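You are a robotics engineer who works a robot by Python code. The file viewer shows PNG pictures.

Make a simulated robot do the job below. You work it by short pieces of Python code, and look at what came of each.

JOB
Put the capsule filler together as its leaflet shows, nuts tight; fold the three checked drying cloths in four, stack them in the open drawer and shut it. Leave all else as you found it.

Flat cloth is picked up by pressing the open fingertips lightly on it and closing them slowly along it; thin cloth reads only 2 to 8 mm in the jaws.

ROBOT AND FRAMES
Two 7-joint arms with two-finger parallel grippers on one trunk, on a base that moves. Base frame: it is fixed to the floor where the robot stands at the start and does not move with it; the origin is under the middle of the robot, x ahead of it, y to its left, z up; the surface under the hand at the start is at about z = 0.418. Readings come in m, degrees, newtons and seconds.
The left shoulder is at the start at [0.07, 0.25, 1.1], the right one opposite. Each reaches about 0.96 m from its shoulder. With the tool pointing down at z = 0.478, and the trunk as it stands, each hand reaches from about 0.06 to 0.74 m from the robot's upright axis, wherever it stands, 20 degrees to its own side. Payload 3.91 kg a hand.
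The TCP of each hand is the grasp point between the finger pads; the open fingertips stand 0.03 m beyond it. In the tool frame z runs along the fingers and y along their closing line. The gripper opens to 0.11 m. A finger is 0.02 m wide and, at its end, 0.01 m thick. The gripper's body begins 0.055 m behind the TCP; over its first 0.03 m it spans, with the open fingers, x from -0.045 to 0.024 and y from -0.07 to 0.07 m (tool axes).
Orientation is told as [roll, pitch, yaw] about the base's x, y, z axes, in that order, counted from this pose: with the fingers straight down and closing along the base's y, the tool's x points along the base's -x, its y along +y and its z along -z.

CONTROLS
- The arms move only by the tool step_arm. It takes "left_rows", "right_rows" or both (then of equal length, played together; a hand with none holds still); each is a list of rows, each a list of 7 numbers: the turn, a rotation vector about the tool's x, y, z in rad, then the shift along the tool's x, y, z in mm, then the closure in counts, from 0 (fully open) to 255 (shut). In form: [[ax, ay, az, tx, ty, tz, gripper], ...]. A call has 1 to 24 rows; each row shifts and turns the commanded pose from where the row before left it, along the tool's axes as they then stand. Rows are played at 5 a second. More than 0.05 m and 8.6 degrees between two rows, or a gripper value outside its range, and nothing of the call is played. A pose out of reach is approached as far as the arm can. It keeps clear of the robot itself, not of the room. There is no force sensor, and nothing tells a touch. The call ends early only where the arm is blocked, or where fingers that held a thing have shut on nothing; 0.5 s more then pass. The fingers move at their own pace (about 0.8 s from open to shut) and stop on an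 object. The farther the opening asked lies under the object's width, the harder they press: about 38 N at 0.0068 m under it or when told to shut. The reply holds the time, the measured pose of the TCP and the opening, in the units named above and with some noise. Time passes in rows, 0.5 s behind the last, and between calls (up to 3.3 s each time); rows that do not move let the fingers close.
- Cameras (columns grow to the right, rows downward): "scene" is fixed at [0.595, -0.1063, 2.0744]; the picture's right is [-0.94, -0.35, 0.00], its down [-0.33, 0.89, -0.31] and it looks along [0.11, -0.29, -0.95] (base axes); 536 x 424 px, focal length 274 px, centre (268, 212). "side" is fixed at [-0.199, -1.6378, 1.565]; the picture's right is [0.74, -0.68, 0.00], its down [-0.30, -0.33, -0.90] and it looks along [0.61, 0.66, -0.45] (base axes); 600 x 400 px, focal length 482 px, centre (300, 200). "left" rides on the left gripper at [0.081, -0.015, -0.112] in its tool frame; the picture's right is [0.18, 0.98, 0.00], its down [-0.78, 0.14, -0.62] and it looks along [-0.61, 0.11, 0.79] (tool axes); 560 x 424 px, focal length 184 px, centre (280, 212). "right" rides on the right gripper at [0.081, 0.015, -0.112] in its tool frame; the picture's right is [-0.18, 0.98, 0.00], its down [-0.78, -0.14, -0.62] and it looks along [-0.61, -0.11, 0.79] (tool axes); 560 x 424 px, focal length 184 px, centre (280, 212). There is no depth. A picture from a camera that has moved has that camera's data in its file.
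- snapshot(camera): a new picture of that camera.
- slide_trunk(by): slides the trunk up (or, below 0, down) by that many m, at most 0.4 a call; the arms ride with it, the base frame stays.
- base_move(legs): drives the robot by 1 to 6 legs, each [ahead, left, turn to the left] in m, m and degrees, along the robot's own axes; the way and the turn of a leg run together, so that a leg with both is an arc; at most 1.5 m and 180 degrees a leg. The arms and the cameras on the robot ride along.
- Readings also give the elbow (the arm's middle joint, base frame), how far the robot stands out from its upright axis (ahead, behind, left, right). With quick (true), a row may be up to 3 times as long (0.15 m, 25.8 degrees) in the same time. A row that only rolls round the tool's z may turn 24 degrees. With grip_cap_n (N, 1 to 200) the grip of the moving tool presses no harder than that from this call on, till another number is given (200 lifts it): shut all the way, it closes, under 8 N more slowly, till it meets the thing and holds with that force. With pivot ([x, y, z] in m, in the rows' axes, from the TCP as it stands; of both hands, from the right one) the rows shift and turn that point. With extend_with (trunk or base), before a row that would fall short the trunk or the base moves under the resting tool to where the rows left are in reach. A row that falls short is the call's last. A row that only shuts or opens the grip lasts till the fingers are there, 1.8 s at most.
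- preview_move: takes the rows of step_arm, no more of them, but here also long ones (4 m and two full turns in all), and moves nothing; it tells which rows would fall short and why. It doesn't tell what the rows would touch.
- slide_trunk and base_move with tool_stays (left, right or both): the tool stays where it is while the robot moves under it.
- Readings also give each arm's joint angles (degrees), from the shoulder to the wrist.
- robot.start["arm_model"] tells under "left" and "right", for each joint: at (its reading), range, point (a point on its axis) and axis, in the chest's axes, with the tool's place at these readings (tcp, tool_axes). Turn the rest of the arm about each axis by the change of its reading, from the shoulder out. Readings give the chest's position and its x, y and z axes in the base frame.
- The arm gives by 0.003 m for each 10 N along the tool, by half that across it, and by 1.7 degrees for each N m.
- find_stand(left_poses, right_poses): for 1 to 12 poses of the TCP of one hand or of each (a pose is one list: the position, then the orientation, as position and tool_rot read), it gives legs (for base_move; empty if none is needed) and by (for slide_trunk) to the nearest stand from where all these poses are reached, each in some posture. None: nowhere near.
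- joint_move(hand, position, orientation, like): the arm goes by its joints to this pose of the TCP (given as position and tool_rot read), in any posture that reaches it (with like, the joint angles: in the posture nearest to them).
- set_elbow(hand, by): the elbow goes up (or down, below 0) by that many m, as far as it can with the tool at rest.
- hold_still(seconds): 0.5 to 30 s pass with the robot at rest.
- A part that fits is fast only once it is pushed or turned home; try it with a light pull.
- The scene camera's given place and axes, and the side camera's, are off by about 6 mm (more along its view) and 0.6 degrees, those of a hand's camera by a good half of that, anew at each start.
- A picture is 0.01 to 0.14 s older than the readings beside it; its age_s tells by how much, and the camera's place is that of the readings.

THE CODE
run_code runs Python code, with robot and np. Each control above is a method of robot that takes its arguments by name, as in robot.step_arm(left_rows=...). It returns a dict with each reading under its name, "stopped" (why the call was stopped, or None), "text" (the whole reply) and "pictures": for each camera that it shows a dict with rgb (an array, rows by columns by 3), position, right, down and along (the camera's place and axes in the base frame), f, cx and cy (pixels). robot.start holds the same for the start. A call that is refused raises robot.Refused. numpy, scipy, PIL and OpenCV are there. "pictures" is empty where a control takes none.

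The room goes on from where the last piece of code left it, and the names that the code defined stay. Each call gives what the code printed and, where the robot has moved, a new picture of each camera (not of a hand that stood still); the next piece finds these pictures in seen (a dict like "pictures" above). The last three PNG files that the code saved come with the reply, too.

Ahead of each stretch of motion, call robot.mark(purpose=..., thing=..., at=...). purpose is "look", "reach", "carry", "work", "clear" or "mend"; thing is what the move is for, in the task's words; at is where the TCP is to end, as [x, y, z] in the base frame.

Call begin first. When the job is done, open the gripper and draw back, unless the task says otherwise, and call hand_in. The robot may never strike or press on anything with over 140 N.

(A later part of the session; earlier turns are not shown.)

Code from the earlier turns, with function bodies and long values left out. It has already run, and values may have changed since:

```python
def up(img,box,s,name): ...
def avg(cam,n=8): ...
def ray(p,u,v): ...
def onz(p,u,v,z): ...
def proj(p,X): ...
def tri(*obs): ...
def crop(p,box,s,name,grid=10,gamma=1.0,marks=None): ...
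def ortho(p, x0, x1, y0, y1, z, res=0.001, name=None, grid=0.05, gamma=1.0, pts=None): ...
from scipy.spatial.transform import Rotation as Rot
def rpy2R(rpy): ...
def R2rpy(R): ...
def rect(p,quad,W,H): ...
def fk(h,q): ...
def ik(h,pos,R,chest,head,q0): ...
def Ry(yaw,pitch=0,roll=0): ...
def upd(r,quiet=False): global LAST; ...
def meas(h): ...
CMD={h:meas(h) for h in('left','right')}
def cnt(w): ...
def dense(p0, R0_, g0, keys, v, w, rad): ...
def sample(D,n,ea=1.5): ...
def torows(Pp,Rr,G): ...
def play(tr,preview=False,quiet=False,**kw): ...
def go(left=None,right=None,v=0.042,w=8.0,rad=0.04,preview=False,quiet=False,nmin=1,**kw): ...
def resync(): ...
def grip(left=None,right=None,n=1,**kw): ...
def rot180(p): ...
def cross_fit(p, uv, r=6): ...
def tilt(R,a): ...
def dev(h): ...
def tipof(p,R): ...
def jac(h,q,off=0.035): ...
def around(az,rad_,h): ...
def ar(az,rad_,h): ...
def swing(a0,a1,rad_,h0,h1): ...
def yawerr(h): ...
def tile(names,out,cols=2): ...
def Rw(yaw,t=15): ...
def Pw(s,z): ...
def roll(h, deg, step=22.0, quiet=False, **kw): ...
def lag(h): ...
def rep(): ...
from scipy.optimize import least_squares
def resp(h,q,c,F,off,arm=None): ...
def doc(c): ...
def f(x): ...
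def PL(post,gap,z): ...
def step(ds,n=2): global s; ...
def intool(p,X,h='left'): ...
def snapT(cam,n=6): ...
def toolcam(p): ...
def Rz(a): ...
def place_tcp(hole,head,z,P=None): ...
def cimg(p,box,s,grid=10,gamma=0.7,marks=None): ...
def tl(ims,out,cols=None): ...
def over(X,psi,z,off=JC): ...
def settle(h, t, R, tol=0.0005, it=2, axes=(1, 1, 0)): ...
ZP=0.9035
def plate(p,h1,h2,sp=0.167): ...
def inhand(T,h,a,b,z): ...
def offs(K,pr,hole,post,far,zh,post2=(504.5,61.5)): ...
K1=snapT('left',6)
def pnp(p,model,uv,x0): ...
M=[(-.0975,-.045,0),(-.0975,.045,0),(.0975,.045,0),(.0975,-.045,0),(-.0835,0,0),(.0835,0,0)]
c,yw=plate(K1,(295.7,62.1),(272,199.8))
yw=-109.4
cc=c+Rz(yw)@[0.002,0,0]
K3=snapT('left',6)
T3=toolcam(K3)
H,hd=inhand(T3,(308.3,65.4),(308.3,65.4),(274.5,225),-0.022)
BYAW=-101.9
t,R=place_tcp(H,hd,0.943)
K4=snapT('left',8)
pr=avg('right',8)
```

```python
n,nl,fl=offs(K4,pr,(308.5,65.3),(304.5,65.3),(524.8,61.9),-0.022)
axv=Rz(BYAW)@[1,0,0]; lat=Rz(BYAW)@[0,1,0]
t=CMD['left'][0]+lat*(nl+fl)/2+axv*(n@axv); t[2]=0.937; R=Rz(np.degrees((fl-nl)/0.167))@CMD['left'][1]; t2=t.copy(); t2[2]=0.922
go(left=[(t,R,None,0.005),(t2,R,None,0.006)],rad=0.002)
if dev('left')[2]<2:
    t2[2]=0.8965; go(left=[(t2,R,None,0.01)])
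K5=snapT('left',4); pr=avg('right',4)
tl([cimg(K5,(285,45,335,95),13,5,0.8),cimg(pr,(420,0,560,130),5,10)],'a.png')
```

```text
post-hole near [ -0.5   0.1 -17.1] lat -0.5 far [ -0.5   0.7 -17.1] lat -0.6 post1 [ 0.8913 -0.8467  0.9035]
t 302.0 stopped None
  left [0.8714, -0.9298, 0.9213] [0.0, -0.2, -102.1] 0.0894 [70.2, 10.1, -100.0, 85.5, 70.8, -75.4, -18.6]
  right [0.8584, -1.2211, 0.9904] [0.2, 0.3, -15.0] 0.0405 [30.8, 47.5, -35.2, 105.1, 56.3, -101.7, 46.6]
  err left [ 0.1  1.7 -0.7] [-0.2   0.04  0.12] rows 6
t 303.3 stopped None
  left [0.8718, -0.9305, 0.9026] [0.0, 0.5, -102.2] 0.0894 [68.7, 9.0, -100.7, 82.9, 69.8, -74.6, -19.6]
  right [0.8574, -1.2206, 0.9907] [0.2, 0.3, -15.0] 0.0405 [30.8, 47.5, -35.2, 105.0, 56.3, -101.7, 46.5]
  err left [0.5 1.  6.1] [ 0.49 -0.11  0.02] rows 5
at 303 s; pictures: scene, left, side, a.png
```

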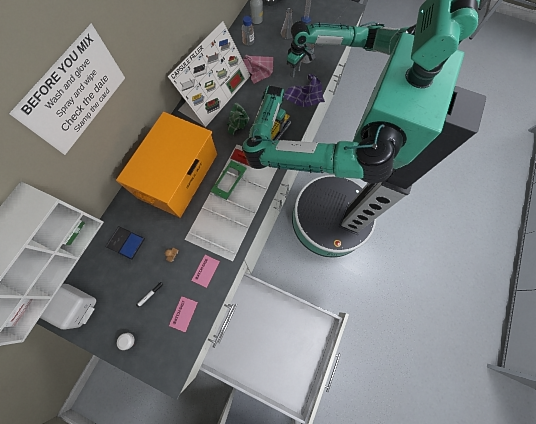

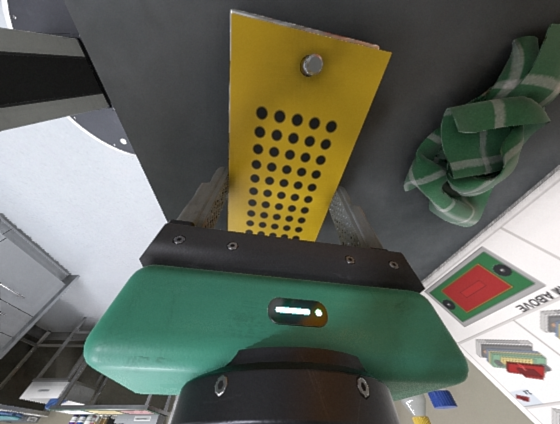

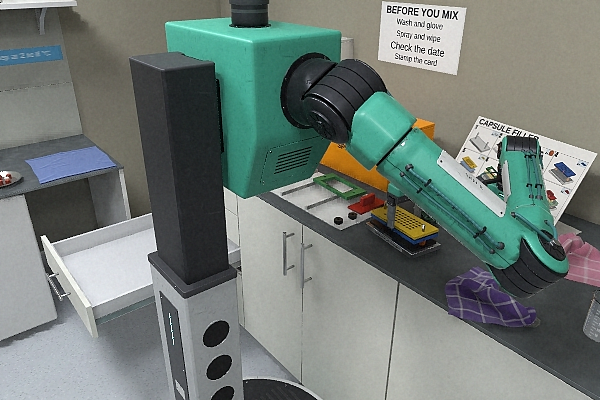

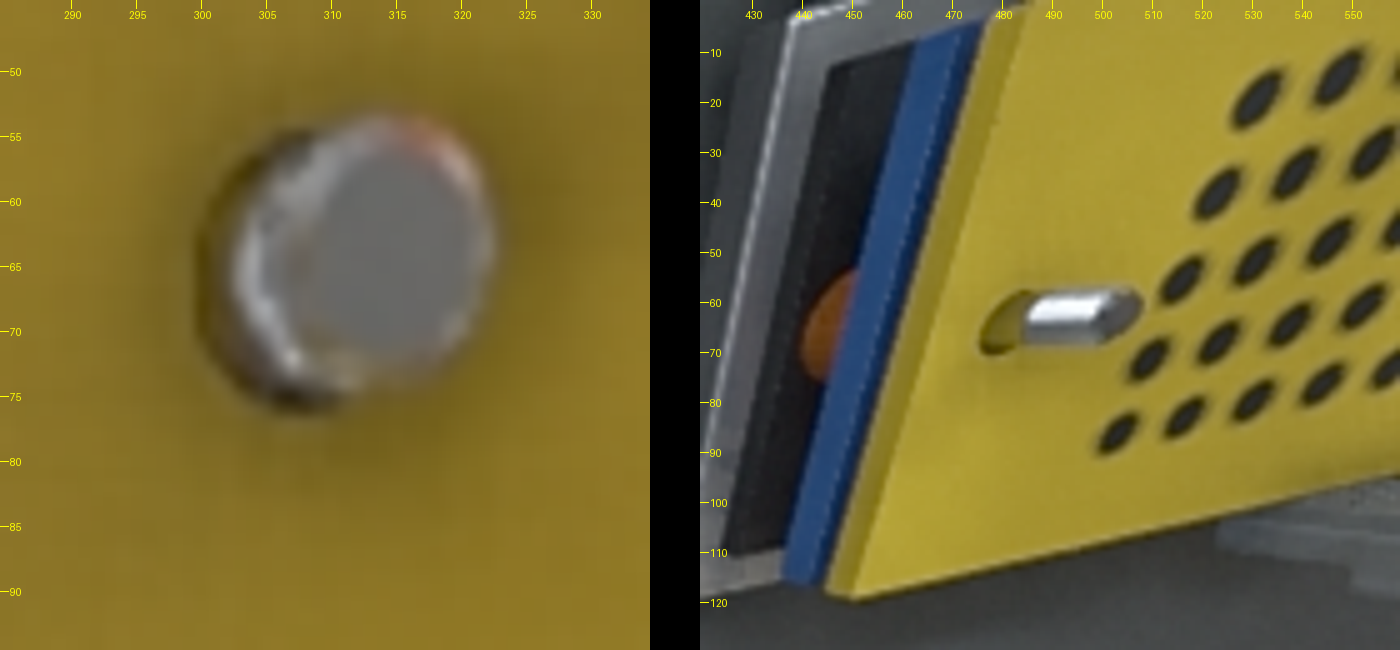

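```python
t2[2]=0.9025; go(left=[(t2,R,None)],quiet=True)
grip(left=0)
pr=avg('right',4)
robot.mark(purpose='reach',thing='green frame',at=[0.968,-0.58,0.868])
go(left=[((t2[0],t2[1],0.955),None,None,0.035),((0.93,-0.72,0.975),Ry(-100),0),((0.967,-0.585,0.955),Ry(-98),0),((0.967,-0.582,0.93),Ry(-98),0,0.03)],v=0.048)
K1=snapT('left',6); tl([cimg(K1,(200,0,420,250),4,10,0.8),cimg(pr,(420,0,560,130),5,10)],'a.png')
```

```text
t 304.4 stopped None
  left [0.8716, -0.93, 0.9019] [0.2, 0.0, -102.1] 0.1101 [68.6, 9.5, -100.6, 83.6, 69.4, -74.1, -19.2]
  right [0.8584, -1.2209, 0.9906] [0.2, 0.3, -15.0] 0.0405 [30.8, 47.5, -35.2, 105.1, 56.3, -101.7, 46.6]
t 308.0 stopped None
  left [0.9674, -0.5802, 0.9289] [0.1, -0.2, -97.9] 0.1101 [72.3, 47.8, -98.4, 89.0, 77.7, -68.2, -49.5]
  right [0.8579, -1.2199, 0.9907] [0.1, 0.3, -15.0] 0.0405 [30.8, 47.6, -35.1, 105.1, 56.4, -101.7, 46.5]
  err left [ 0.4  1.8 -1.1] [-0.21 -0.07  0.1 ] rows 12
at 308 s; pictures: scene, left, side, a.png
```

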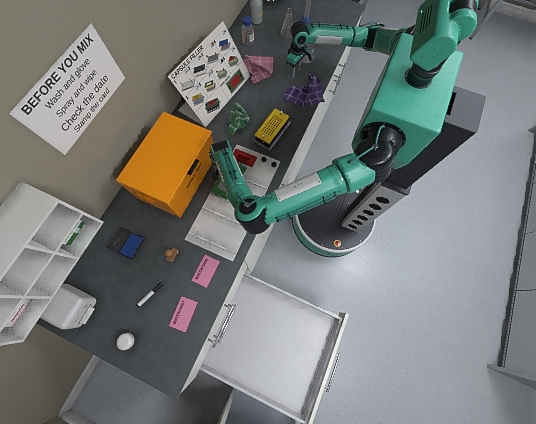

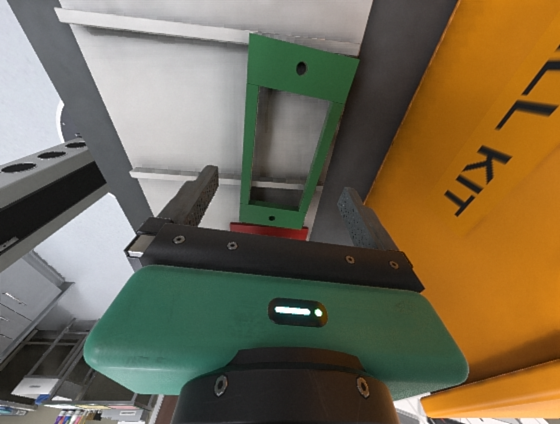

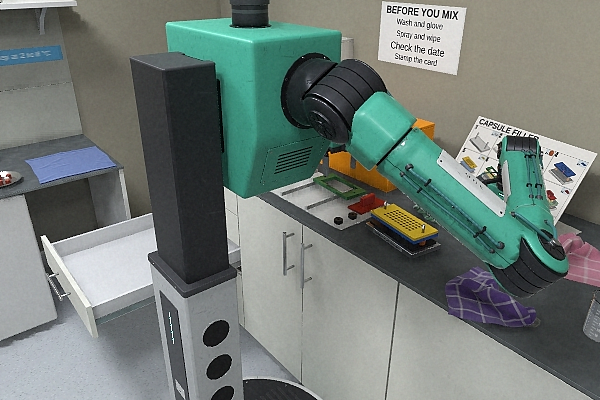

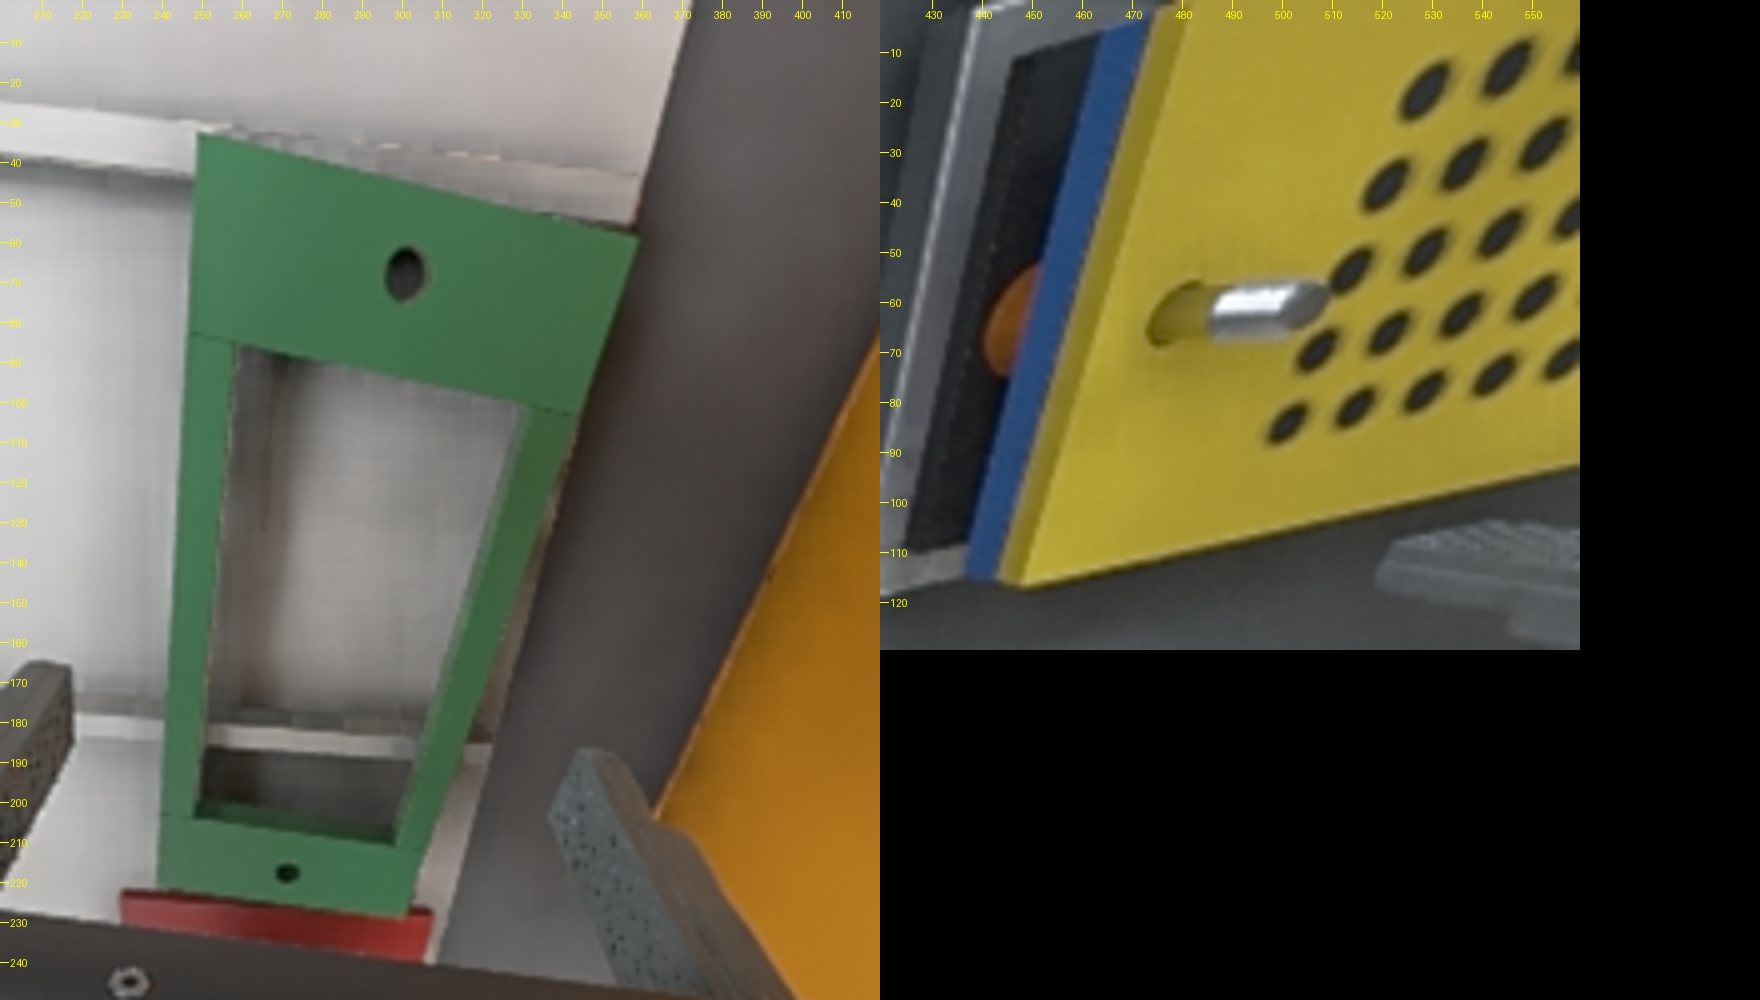

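```python
print(pnp(K1,M,[(249,32.6),(359.3,58.8),(301,228.8),(238.3,220.7),(301.2,67.9),(271.2,217.6)],[0.967,-0.58,0.845,-98,0,0]))
c,yw=plate(K1,(301.2,67.9),(271.2,217.6))
W=[onz(K1,*q,c[2]) for q in ((258.5,85),(331.8,100.8),(298,211),(247.7,203.8))]; print('window',[np.linalg.norm(W[i]-W[(i+1)%4]).round(4) for i in range(4)],np.mean(W,0),c)
t=over(c,yw,0.868,(0,-0.0017))-[0.0,0.001,0]; print(t)
go(left=[(t,Ry(yw-0.2),cnt(0.106),0.02)],quiet=True); print(dev('left'))
grip(left=cnt(0.075),n=2)
K3=snapT('left',6); T3=toolcam(K3)
tl([cimg(K3,(200,0,420,250),3,10,0.8),cimg(K3,(290,48,330,88),18,5,0.8)],'a.png')
```

```text
(array([  0.971 ,  -0.5798,   0.8451, -97.8254,   0.1751,   0.514 ]), np.float64(0.5042962471211752))
z 0.8452 [ 0.9823 -0.497   0.8452] [ 0.959  -0.6623  0.8452] yaw -98.02
window [np.float64(0.0677), np.float64(0.1308), np.float64(0.0679), np.float64(0.1308)] [ 0.9705 -0.5797  0.8452] [ 0.9706 -0.5797  0.8452]
[ 0.9689 -0.5804  0.868 ]
[ 0.2673  0.7165 -1.2   ]
t 310.3 stopped None
  left [0.9698, -0.5793, 0.8669] [-0.2, -0.2, -98.4] 0.0891 [66.9, 44.3, -98.7, 81.9, 75.9, -63.4, -52.3]
  right [0.858, -1.2199, 0.9906] [0.1, 0.3, -15.0] 0.0405 [30.8, 47.6, -35.1, 105.1, 56.4, -101.7, 46.5]
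at 310 s; pictures: scene, left, side, a.png
```

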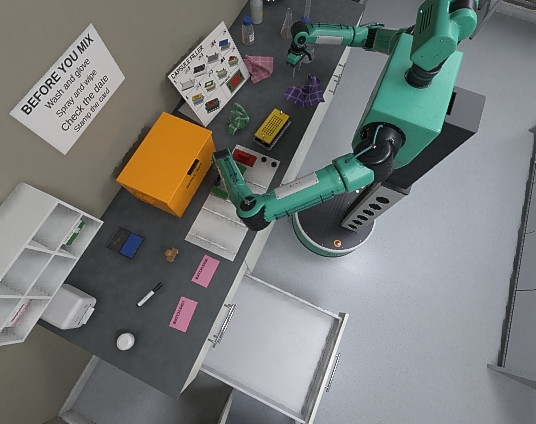

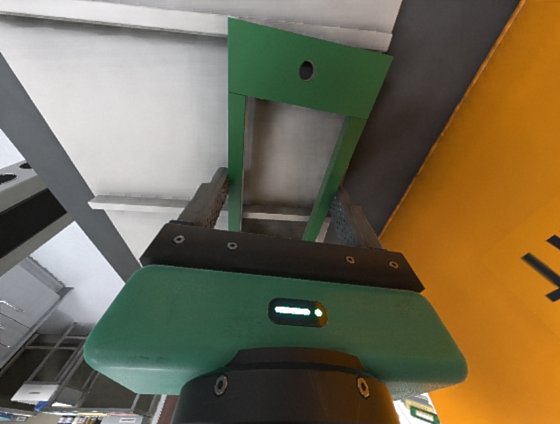

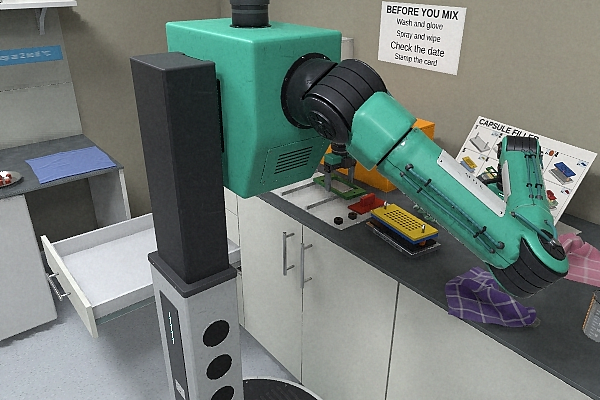

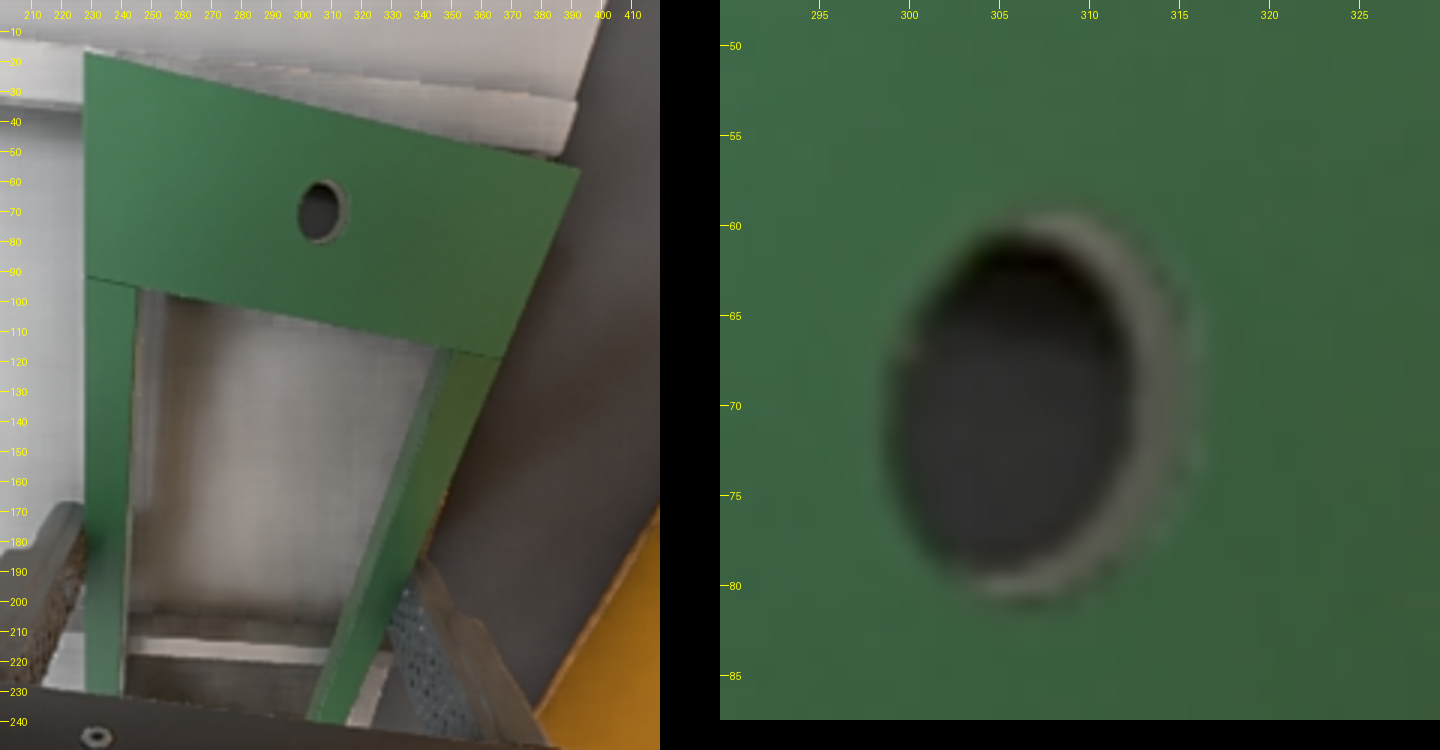

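```python
z=-0.021; a=onz(T3,227.3,16.3,z); b=onz(T3,392.7,56,z); c_=onz(T3,227.8,230,z); d=onz(T3,314,241,z); H=onz(T3,307.2,70.3,z)
h1=np.degrees(np.arctan2((a-c_)[1],(a-c_)[0])); h2=np.degrees(np.arctan2((b-d)[1],(b-d)[0])); hd=(h1+h2)/2; print(np.linalg.norm(a-b),h1,h2,H,(a+b)/2)
P1=np.array([0.8911,-0.8467,0]); BYAW=-101.85
t,R=place_tcp(H,hd,0.947); t[:2]-=[0.0005,0.0015]; print(t,R2rpy(R))
robot.mark(purpose='carry',thing='green frame',at=[t[0],t[1],0.911])
go(left=[((0.969,-0.58,0.935),None,None,0.03),((0.945,-0.66,0.972),None,None),((t[0]+0.008,t[1]+0.03,0.97),R,None),(t,R,None,0.02)],v=0.046)
K4=snapT('left',8); pr=avg('right',8)
tl([cimg(K4,(285,45,335,95),13,5,0.8),cimg(pr,(480,25,560,105),8,10,marks=[(504.5,61.5)])],'a.png')
```

```text
0.09042315625078787 0.36847463270258973 0.09505098274159443 [ 0.0833 -0.0011 -0.021 ] [ 0.0974 -0.0009 -0.021 ]
[ 0.8721 -0.9294  0.947 ] [   0.        0.     -102.0818]
t 313.8 stopped None
  left [0.873, -0.9287, 0.9465] [0.0, -0.3, -102.0] 0.0891 [72.0, 10.9, -98.8, 87.6, 72.4, -77.1, -18.1]
  right [0.8581, -1.2211, 0.9901] [0.2, 0.3, -15.0] 0.0405 [30.8, 47.5, -35.2, 105.1, 56.3, -101.6, 46.5]
  err left [ 0.9  0.7 -0.5] [-0.29  0.06  0.08] rows 13
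at 314 s; pictures: scene, left, side, a.png
```

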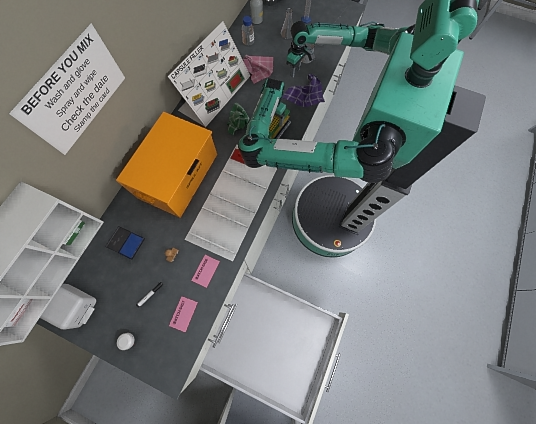

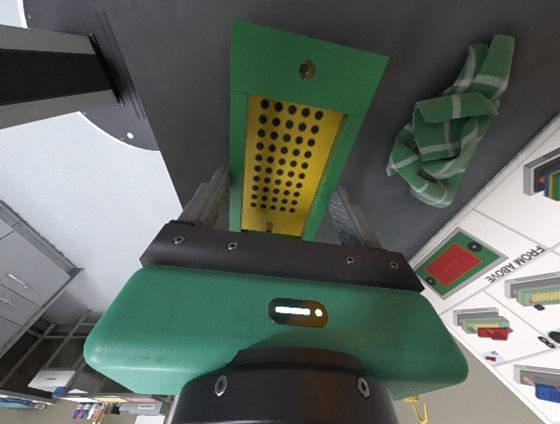

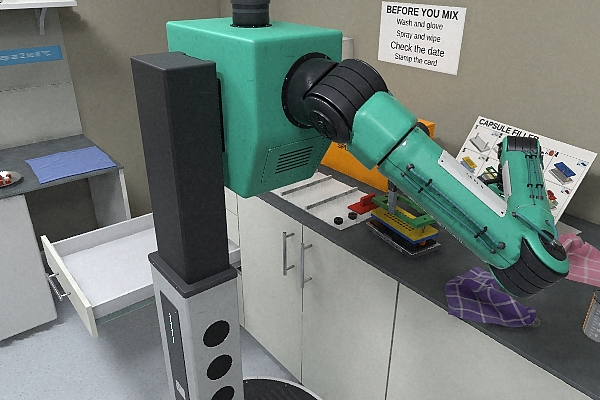

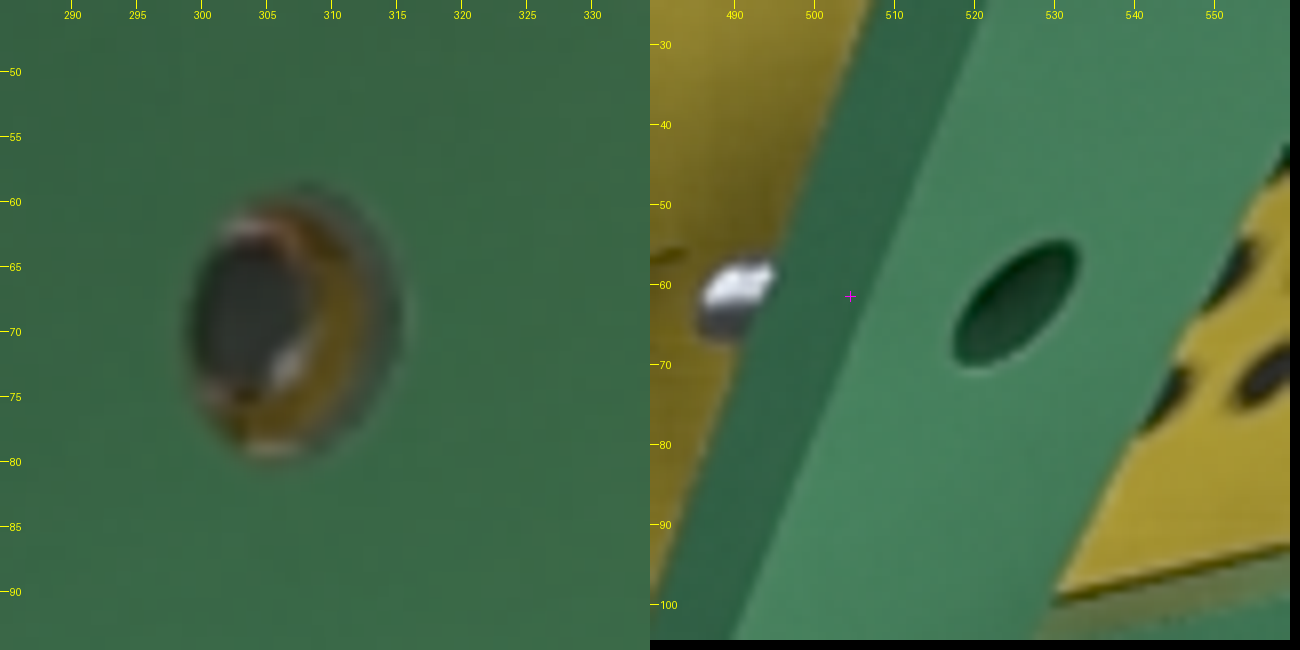

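```python
T4=toolcam(K4); tl([cimg(K4,(220,5,250,35),12,5),cimg(K4,(375,42,405,72),12,5)],'b.png')
for z in (-0.024,-0.026,-0.028): print(z,np.linalg.norm(onz(T4,231,18,z)-onz(T4,389.2,56.8,z)))
n,nl,fl=offs(K4,pr,(307,69.5),(303.4,68.7),(525.2,62.3),-0.0265)
```

```text
-0.024 0.0889256335731349
-0.026 0.09022449731563234
-0.028 0.09152336105812979
post-hole near [ -0.6   0.3 -16.5] lat -0.6 far [ -1.2  -0.2 -16.5] lat -1.1 post1 [ 0.8912 -0.847   0.9035]
at 314 s; pictures: b.png
```

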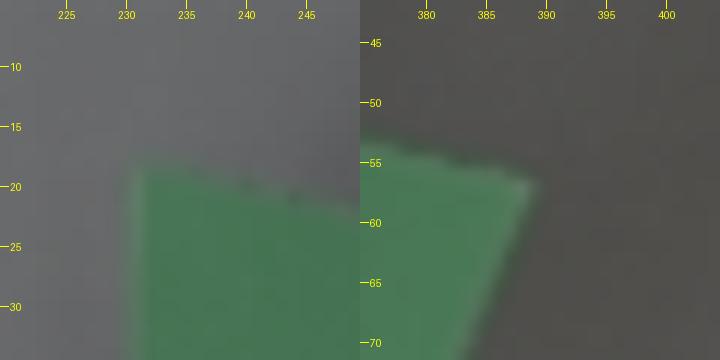

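```python
t=CMD['left'][0]+lat*(nl+fl)/2*0.8; t[2]=0.9445; R=Rz(np.degrees((fl-nl)/0.167))@CMD['left'][1]; t2=t.copy(); t2[2]=0.931
go(left=[(t,R,None,0.003),(t2,R,None,0.005)],rad=0.001)
if dev('left')[2]<2:
    t2[2]=0.914; go(left=[(t2,R,None,0.008)])
K5=snapT('left',4); pr=avg('right',4)
tl([cimg(K5,(285,45,335,95),13,5,0.8),cimg(pr,(420,0,560,130),5,10)],'a.png')
```

```text
t 315.3 stopped None
  left [0.8724, -0.9277, 0.9302] [0.0, -0.3, -102.1] 0.0891 [70.7, 10.6, -99.5, 86.4, 71.3, -76.0, -18.6]
  right [0.8581, -1.2211, 0.9901] [0.2, 0.3, -15.0] 0.0405 [30.8, 47.5, -35.2, 105.1, 56.3, -101.6, 46.5]
  err left [ 1.   1.6 -0.8] [-0.29  0.06  0.16] rows 6
t 316.3 stopped None
  left [0.872, -0.9281, 0.9161] [0.0, -0.1, -102.0] 0.0891 [69.5, 10.1, -100.0, 84.8, 70.4, -75.1, -19.1]
  right [0.8576, -1.221, 0.9905] [0.2, 0.3, -15.0] 0.0405 [30.8, 47.5, -35.2, 105.1, 56.2, -101.6, 46.5]
  err left [0.6 1.2 2.1] [-0.1   0.02  0.26] rows 4
at 316 s; pictures: scene, left, side, a.png
```

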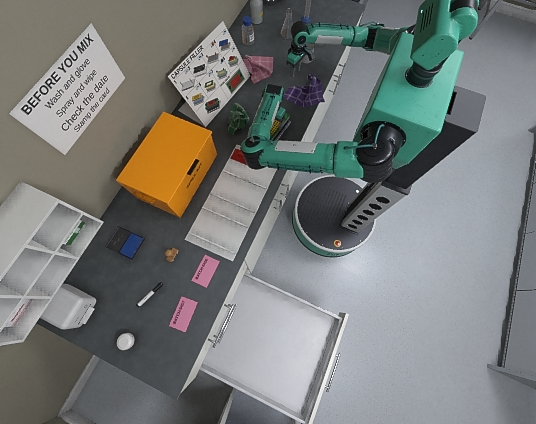

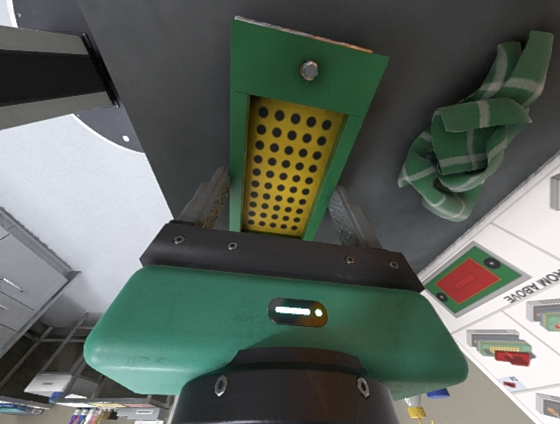

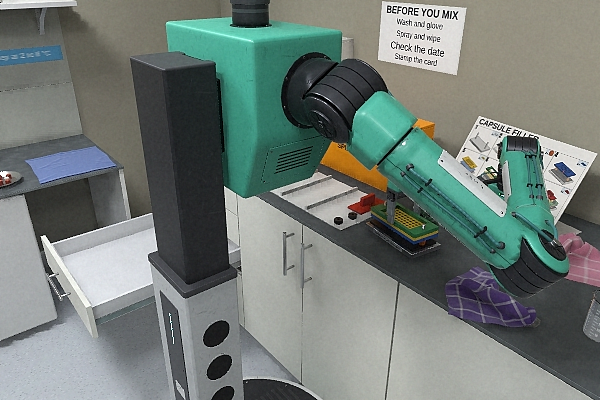

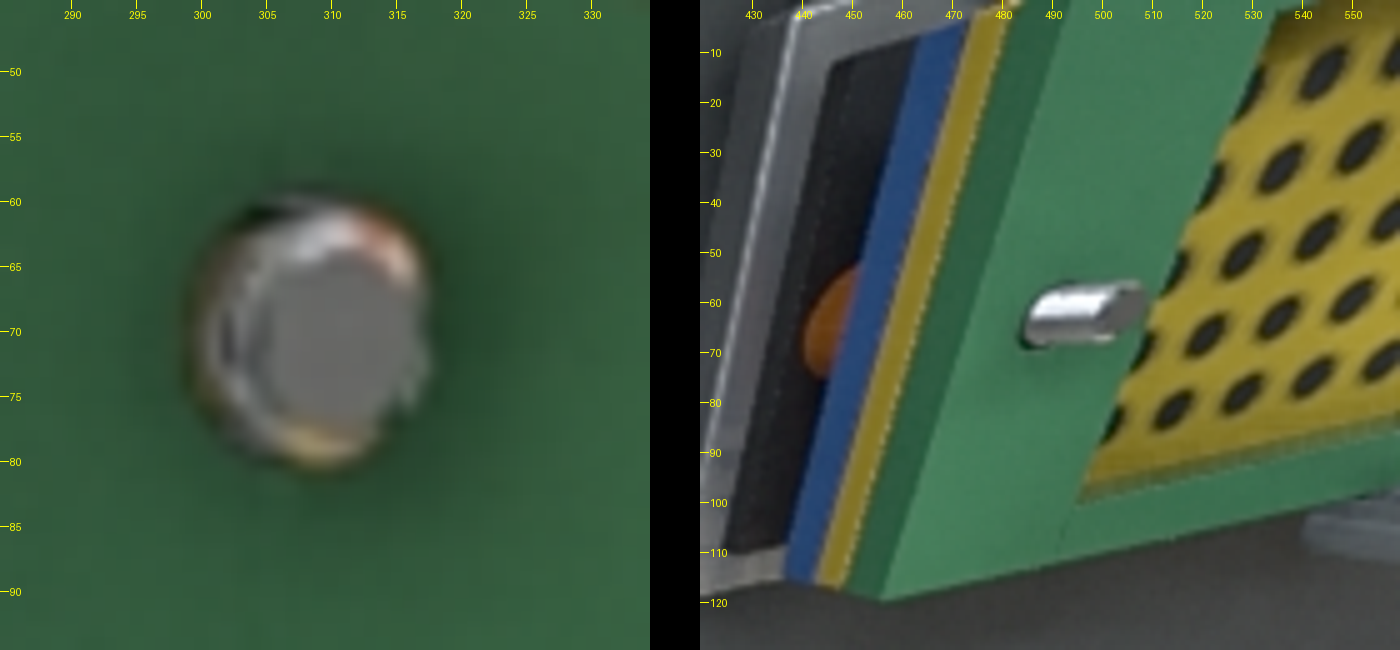

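```python
grip(left=0)
robot.mark(purpose='reach',thing='black nut',at=[0.795,-0.747,0.853])
go(left=[((t2[0],t2[1],0.965),Ry(-96),None,0.035),((0.83,-0.83,0.97),Ry(-10),cnt(0.07)),((0.795,-0.75,0.92),Ry(72),cnt(0.046))],v=0.048,w=8.4)
K1=snapT('left',8); crop(K1,(180,110,380,230),6,'a.png',grid=10,gamma=0.5)
ortho(K1,0.76,0.90,-0.80,-0.70,0.832,0.00015,'b.png',grid=0.01,gamma=0.5)
```

```text
t 317.1 stopped None
  left [0.8721, -0.9277, 0.9134] [0.0, -0.1, -102.0] 0.1101 [69.3, 10.1, -100.1, 84.7, 70.2, -75.0, -19.1]
  right [0.8579, -1.2209, 0.9904] [0.2, 0.3, -15.0] 0.0405 [30.8, 47.5, -35.2, 105.1, 56.3, -101.6, 46.5]
t 322.1 stopped None
  left [0.7956, -0.7478, 0.919] [0.1, 0.2, 71.8] 0.0471 [48.7, 37.7, -80.0, 113.5, 54.2, -87.7, 149.4]
  right [0.8581, -1.2206, 0.9902] [0.2, 0.3, -15.0] 0.0405 [30.8, 47.5, -35.2, 105.0, 56.3, -101.6, 46.5]
  err left [ 0.6  2.2 -1. ] [-0.16  0.16 -0.2 ] rows 23
at 322 s; pictures: scene, left, side, a.png, b.png
```

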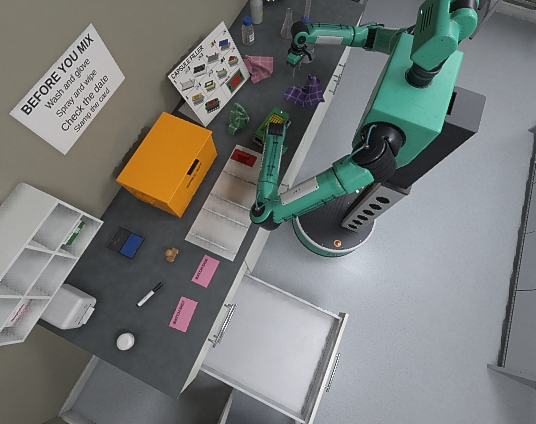

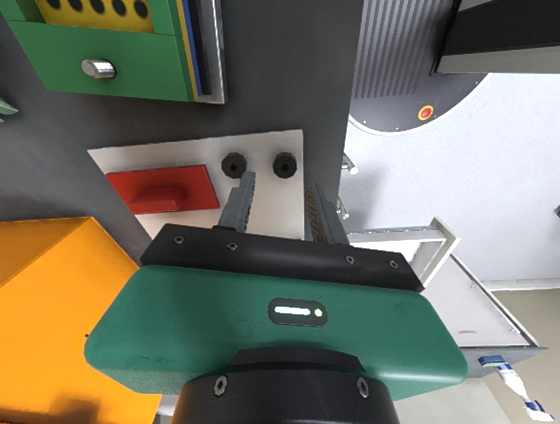

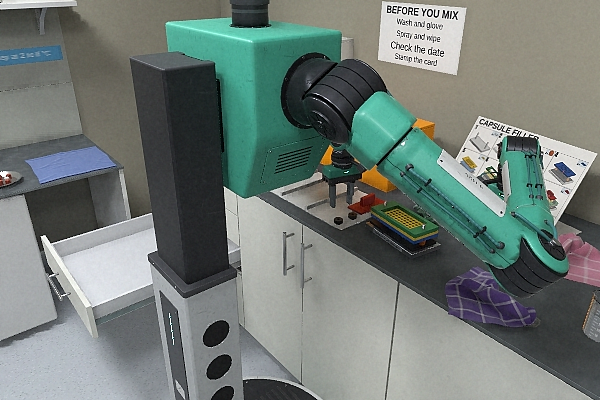

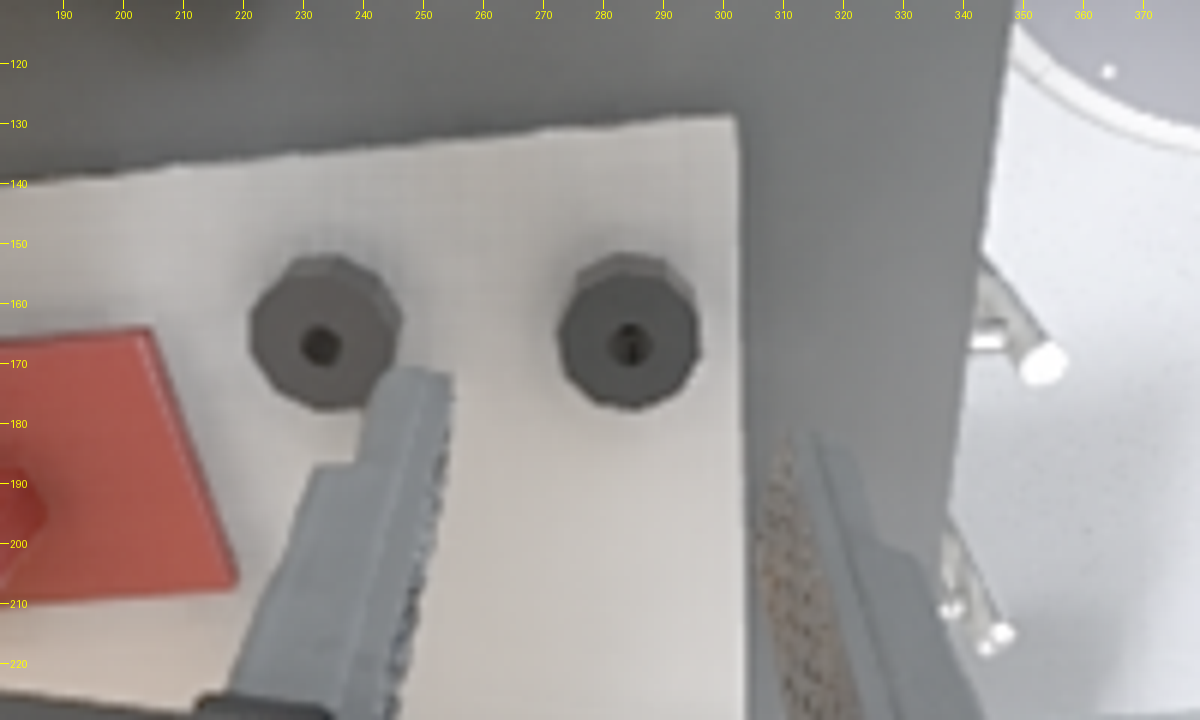

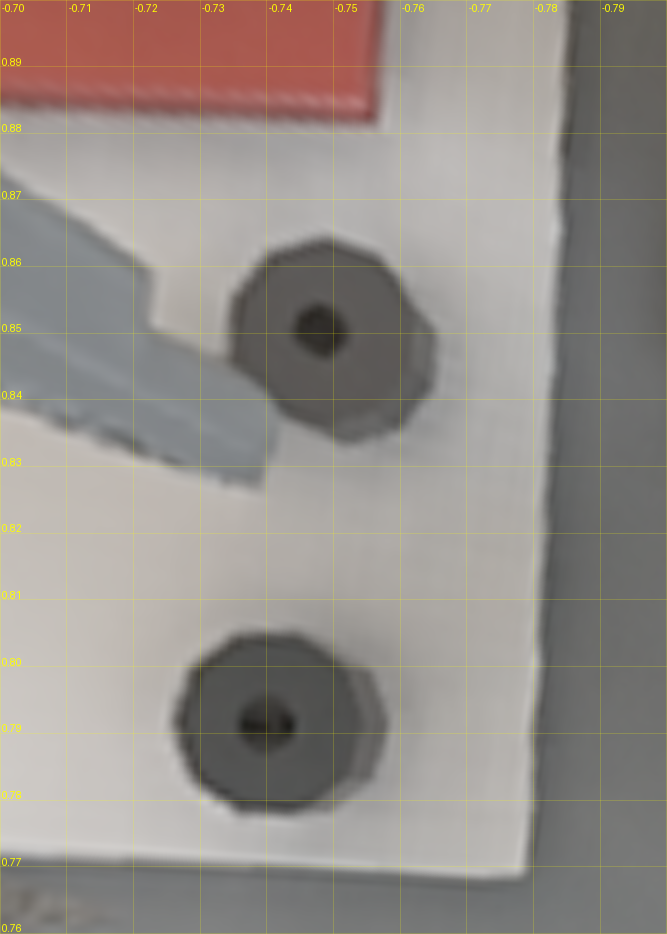

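```python
tl([cimg(K1,(75,50,125,90),14,5,0.8),cimg(K1,(265,146,305,186),14,5,0.45)],'a.png')
ortho(K1,0.86,0.92,-0.875,-0.815,ZP,0.0001,'b.png',grid=0.005,gamma=0.8)
```

```text
at 322 s; pictures: a.png, b.png
```

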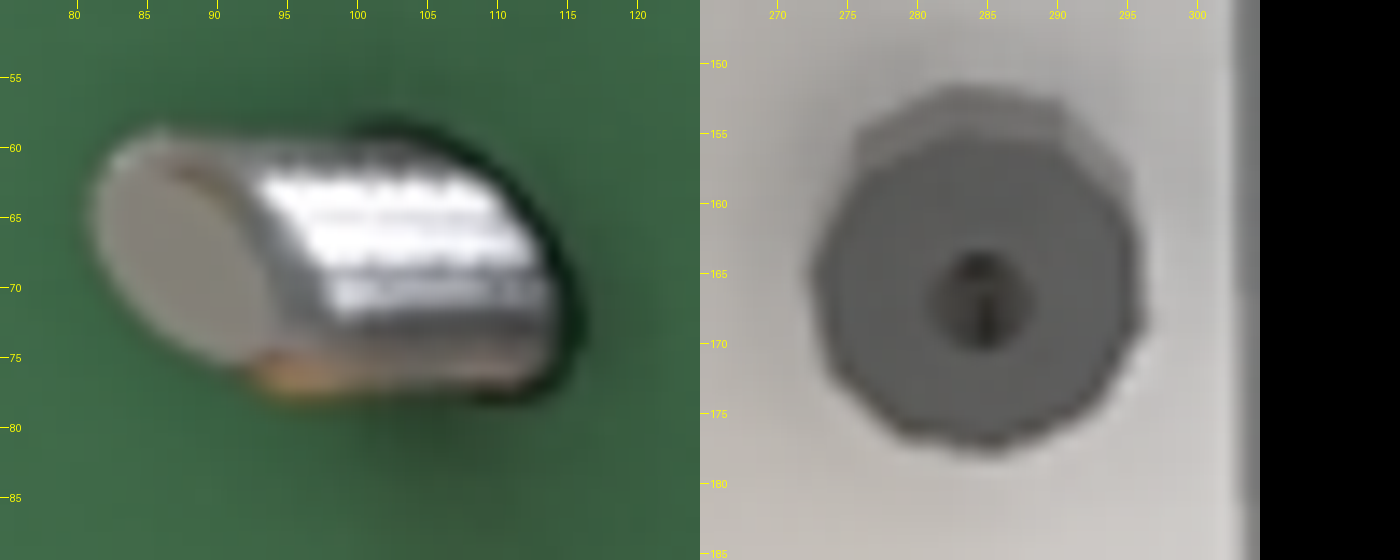

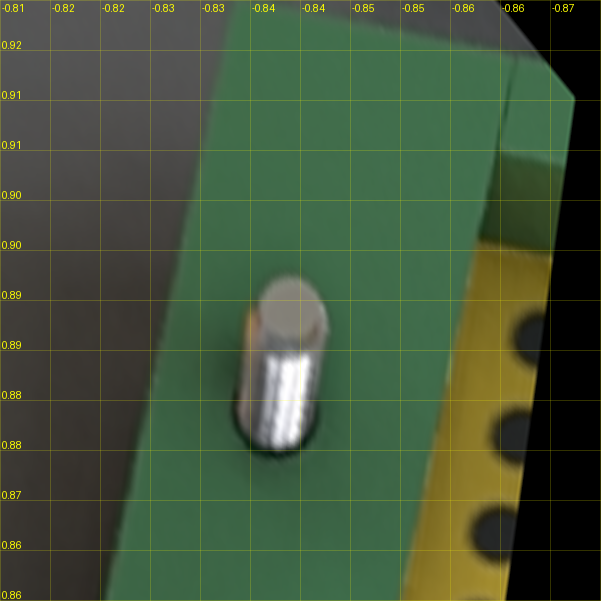

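```python
JC=np.array([-0.0011,-0.0014,0])
V=[(283,155.2),(290.3,156.3),(295.3,161.5),(296.5,168.7),(292.5,175),(285.7,178),(278.5,176.8),(273.7,172.3),(272.3,165),(275.7,158.8)]
def flats(p,V,z,c):
    W=np.array([onz(p,*v,z) for v in V])-c; an=np.arctan2(W[:,1],W[:,0]); ph=np.degrees(np.angle(np.exp(10j*an).mean()))/10
    return (ph+18)%36,np.linalg.norm(W[:,:2],axis=1).mean()
for z in (0.831,0.833,0.835):
    c=onz(K1,284.4,167,z); print(z,'here',c-Rz(252)@JC,'before',np.array([0.7946,-0.7471+(z-0.831)*0.75,z])-Rz(78)@JC,flats(K1,V,z,c),'low rim',onz(K1,283,151.5,z-0.012)-onz(K1,283,155.2,z))
```

```text
0.831 here [ 0.7926 -0.7412  0.831 ] before [ 0.7935 -0.7457  0.831 ] (np.float64(0.6196615222674389), np.float64(0.014187094888556458)) low rim [-0.0002  0.0001 -0.012 ]
0.833 here [ 0.7925 -0.742   0.833 ] before [ 0.7935 -0.7442  0.833 ] (np.float64(0.6196615222673927), np.float64(0.014045929765287249)) low rim [-0.0002  0.0001 -0.012 ]
0.835 here [ 0.7925 -0.7429  0.835 ] before [ 0.7935 -0.7427  0.835 ] (np.float64(0.6196615222673998), np.float64(0.013904764642018013)) low rim [-0.0002  0.0002 -0.012 ]
at 322 s; pictures: none, as the robot has not moved
```

```python
t=np.array([0.793,-0.7433,0.856])-[0.0005,0.0015,0]
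go(left=[(t+[0,0,0.025],Ry(54.8),cnt(0.042)),(t,None,None,0.015)])
K2=snapT('left',6); T2=toolcam(K2)
tl([cimg(K2,(250,160,320,230),10,5,0.5)],'a.png')
```

```text
t 323.7 stopped None
  left [0.7928, -0.7433, 0.8547] [0.2, 0.0, 54.9] 0.0441 [47.1, 36.8, -85.9, 107.1, 50.4, -79.7, 131.6]
  right [0.858, -1.2206, 0.9902] [0.2, 0.3, -15.0] 0.0405 [30.8, 47.5, -35.2, 104.9, 56.3, -101.6, 46.4]
  err left [ 0.3  1.5 -1.3] [0.12 0.16 0.1 ] rows 6
at 324 s; pictures: scene, left, side, a.png
```

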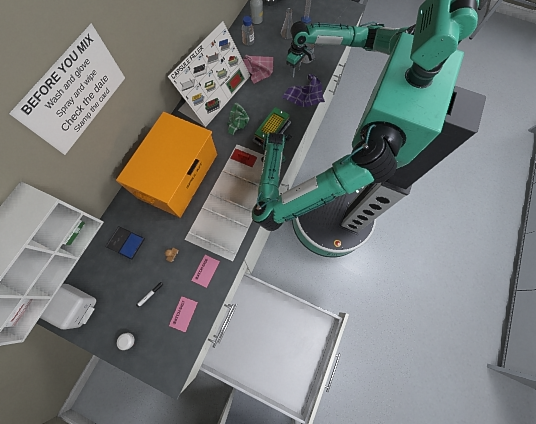

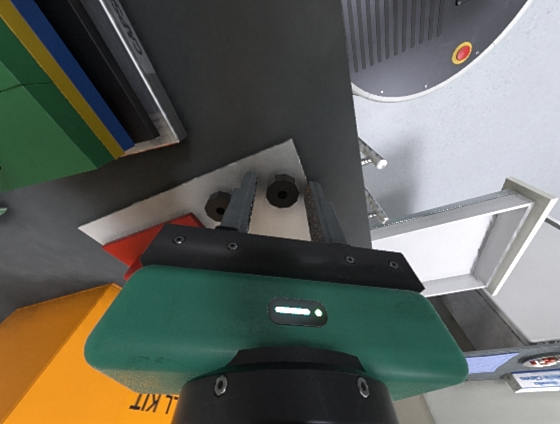

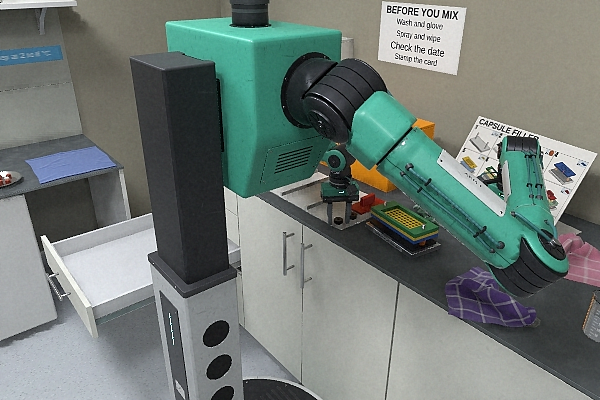

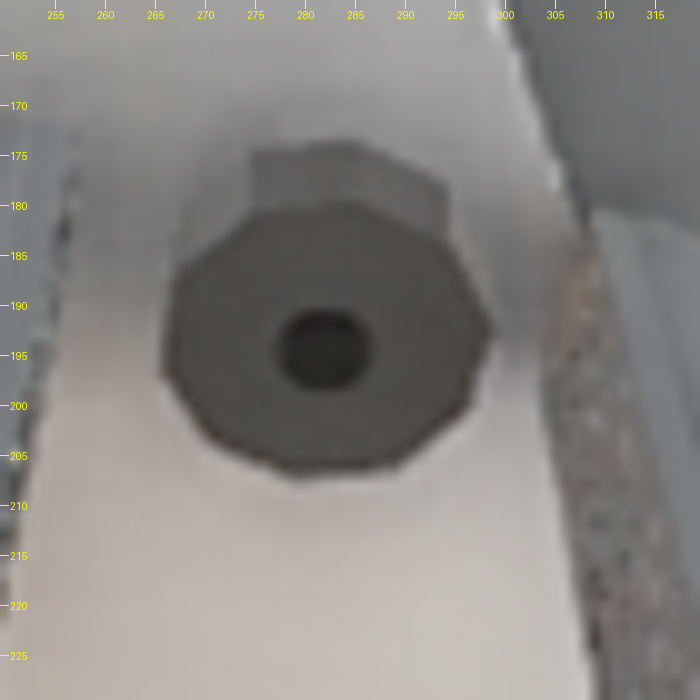

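```python
V2=[(284.8,179.5),(294.3,183.6),(299,192.6),(296.5,200.3),(289.5,206.3),(279,207.3),(270,203.5),(265.6,196.5),(267,187),(274.7,180.8)]
for z in (0.831,0.833,0.835):
    c=onz(K2,282,194.4,z); print(z,'K2',c-Rz(234.9)@JC,flats(K2,V2,z,c),'hand',onz(T2,282,194.4,z-0.8547))
```

```text
0.831 K2 [ 0.7939 -0.7398  0.831 ] (np.float64(1.2651466089741064), np.float64(0.014649174616247785)) hand [-0.0046 -0.0024 -0.0237]
0.833 K2 [ 0.7934 -0.741   0.833 ] (np.float64(1.265146608974085), np.float64(0.0144343773344846)) hand [-0.0033 -0.0021 -0.0217]
0.835 K2 [ 0.7929 -0.7422  0.835 ] (np.float64(1.2651466089740424), np.float64(0.014219580052721443)) hand [-0.0021 -0.0019 -0.0197]
at 324 s; pictures: none, as the robot has not moved
```

```python
grip(left=cnt(0.015),n=2)
K3=snapT('left',5)
P2t=np.array([0.8556,-1.0095,0])-Rz(78)@JC; print(P2t)
t=P2t+[0,0,0.972]
robot.mark(purpose='carry',thing='black nut',at=[t[0],t[1],0.925])
go(left=[((0.793,-0.746,0.92),None,None,0.03),((0.82,-0.84,0.985),Ry(62),None),(t+[-0.003,0.02,0.005],Ry(74),None),(t-[0.0005,0.001,0],Ry(74),None,0.02)],v=0.046)
K4=snapT('left',8); tl([cimg(K3,(250,140,320,220),9,5,0.5),cimg(K4,(250,140,320,220),9,5,0.6)],'a.png')
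```

```text
t 325.5 stopped None
  left [0.7935, -0.7431, 0.8552] [-0.1, 0.2, 54.9] 0.0273 [47.0, 36.9, -85.8, 107.1, 50.5, -79.5, 131.4]
  right [0.858, -1.2206, 0.9903] [0.2, 0.3, -15.0] 0.0405 [30.8, 47.5, -35.2, 104.9, 56.3, -101.6, 46.4]
[ 0.8545 -1.0081  0.    ]
t 328.2 stopped None
  left [0.8542, -1.0076, 0.9708] [-0.1, 0.3, 73.8] 0.0273 [58.4, 0.1, -78.9, 81.4, 56.9, -94.3, 154.4]
  right [0.858, -1.2208, 0.9902] [0.2, 0.3, -15.0] 0.0405 [30.9, 47.5, -35.2, 105.1, 56.3, -101.7, 46.6]
  err left [ 0.2  1.5 -1.2] [-0.32 -0.01 -0.2 ] rows 11
at 328 s; pictures: scene, left, side, a.png
```

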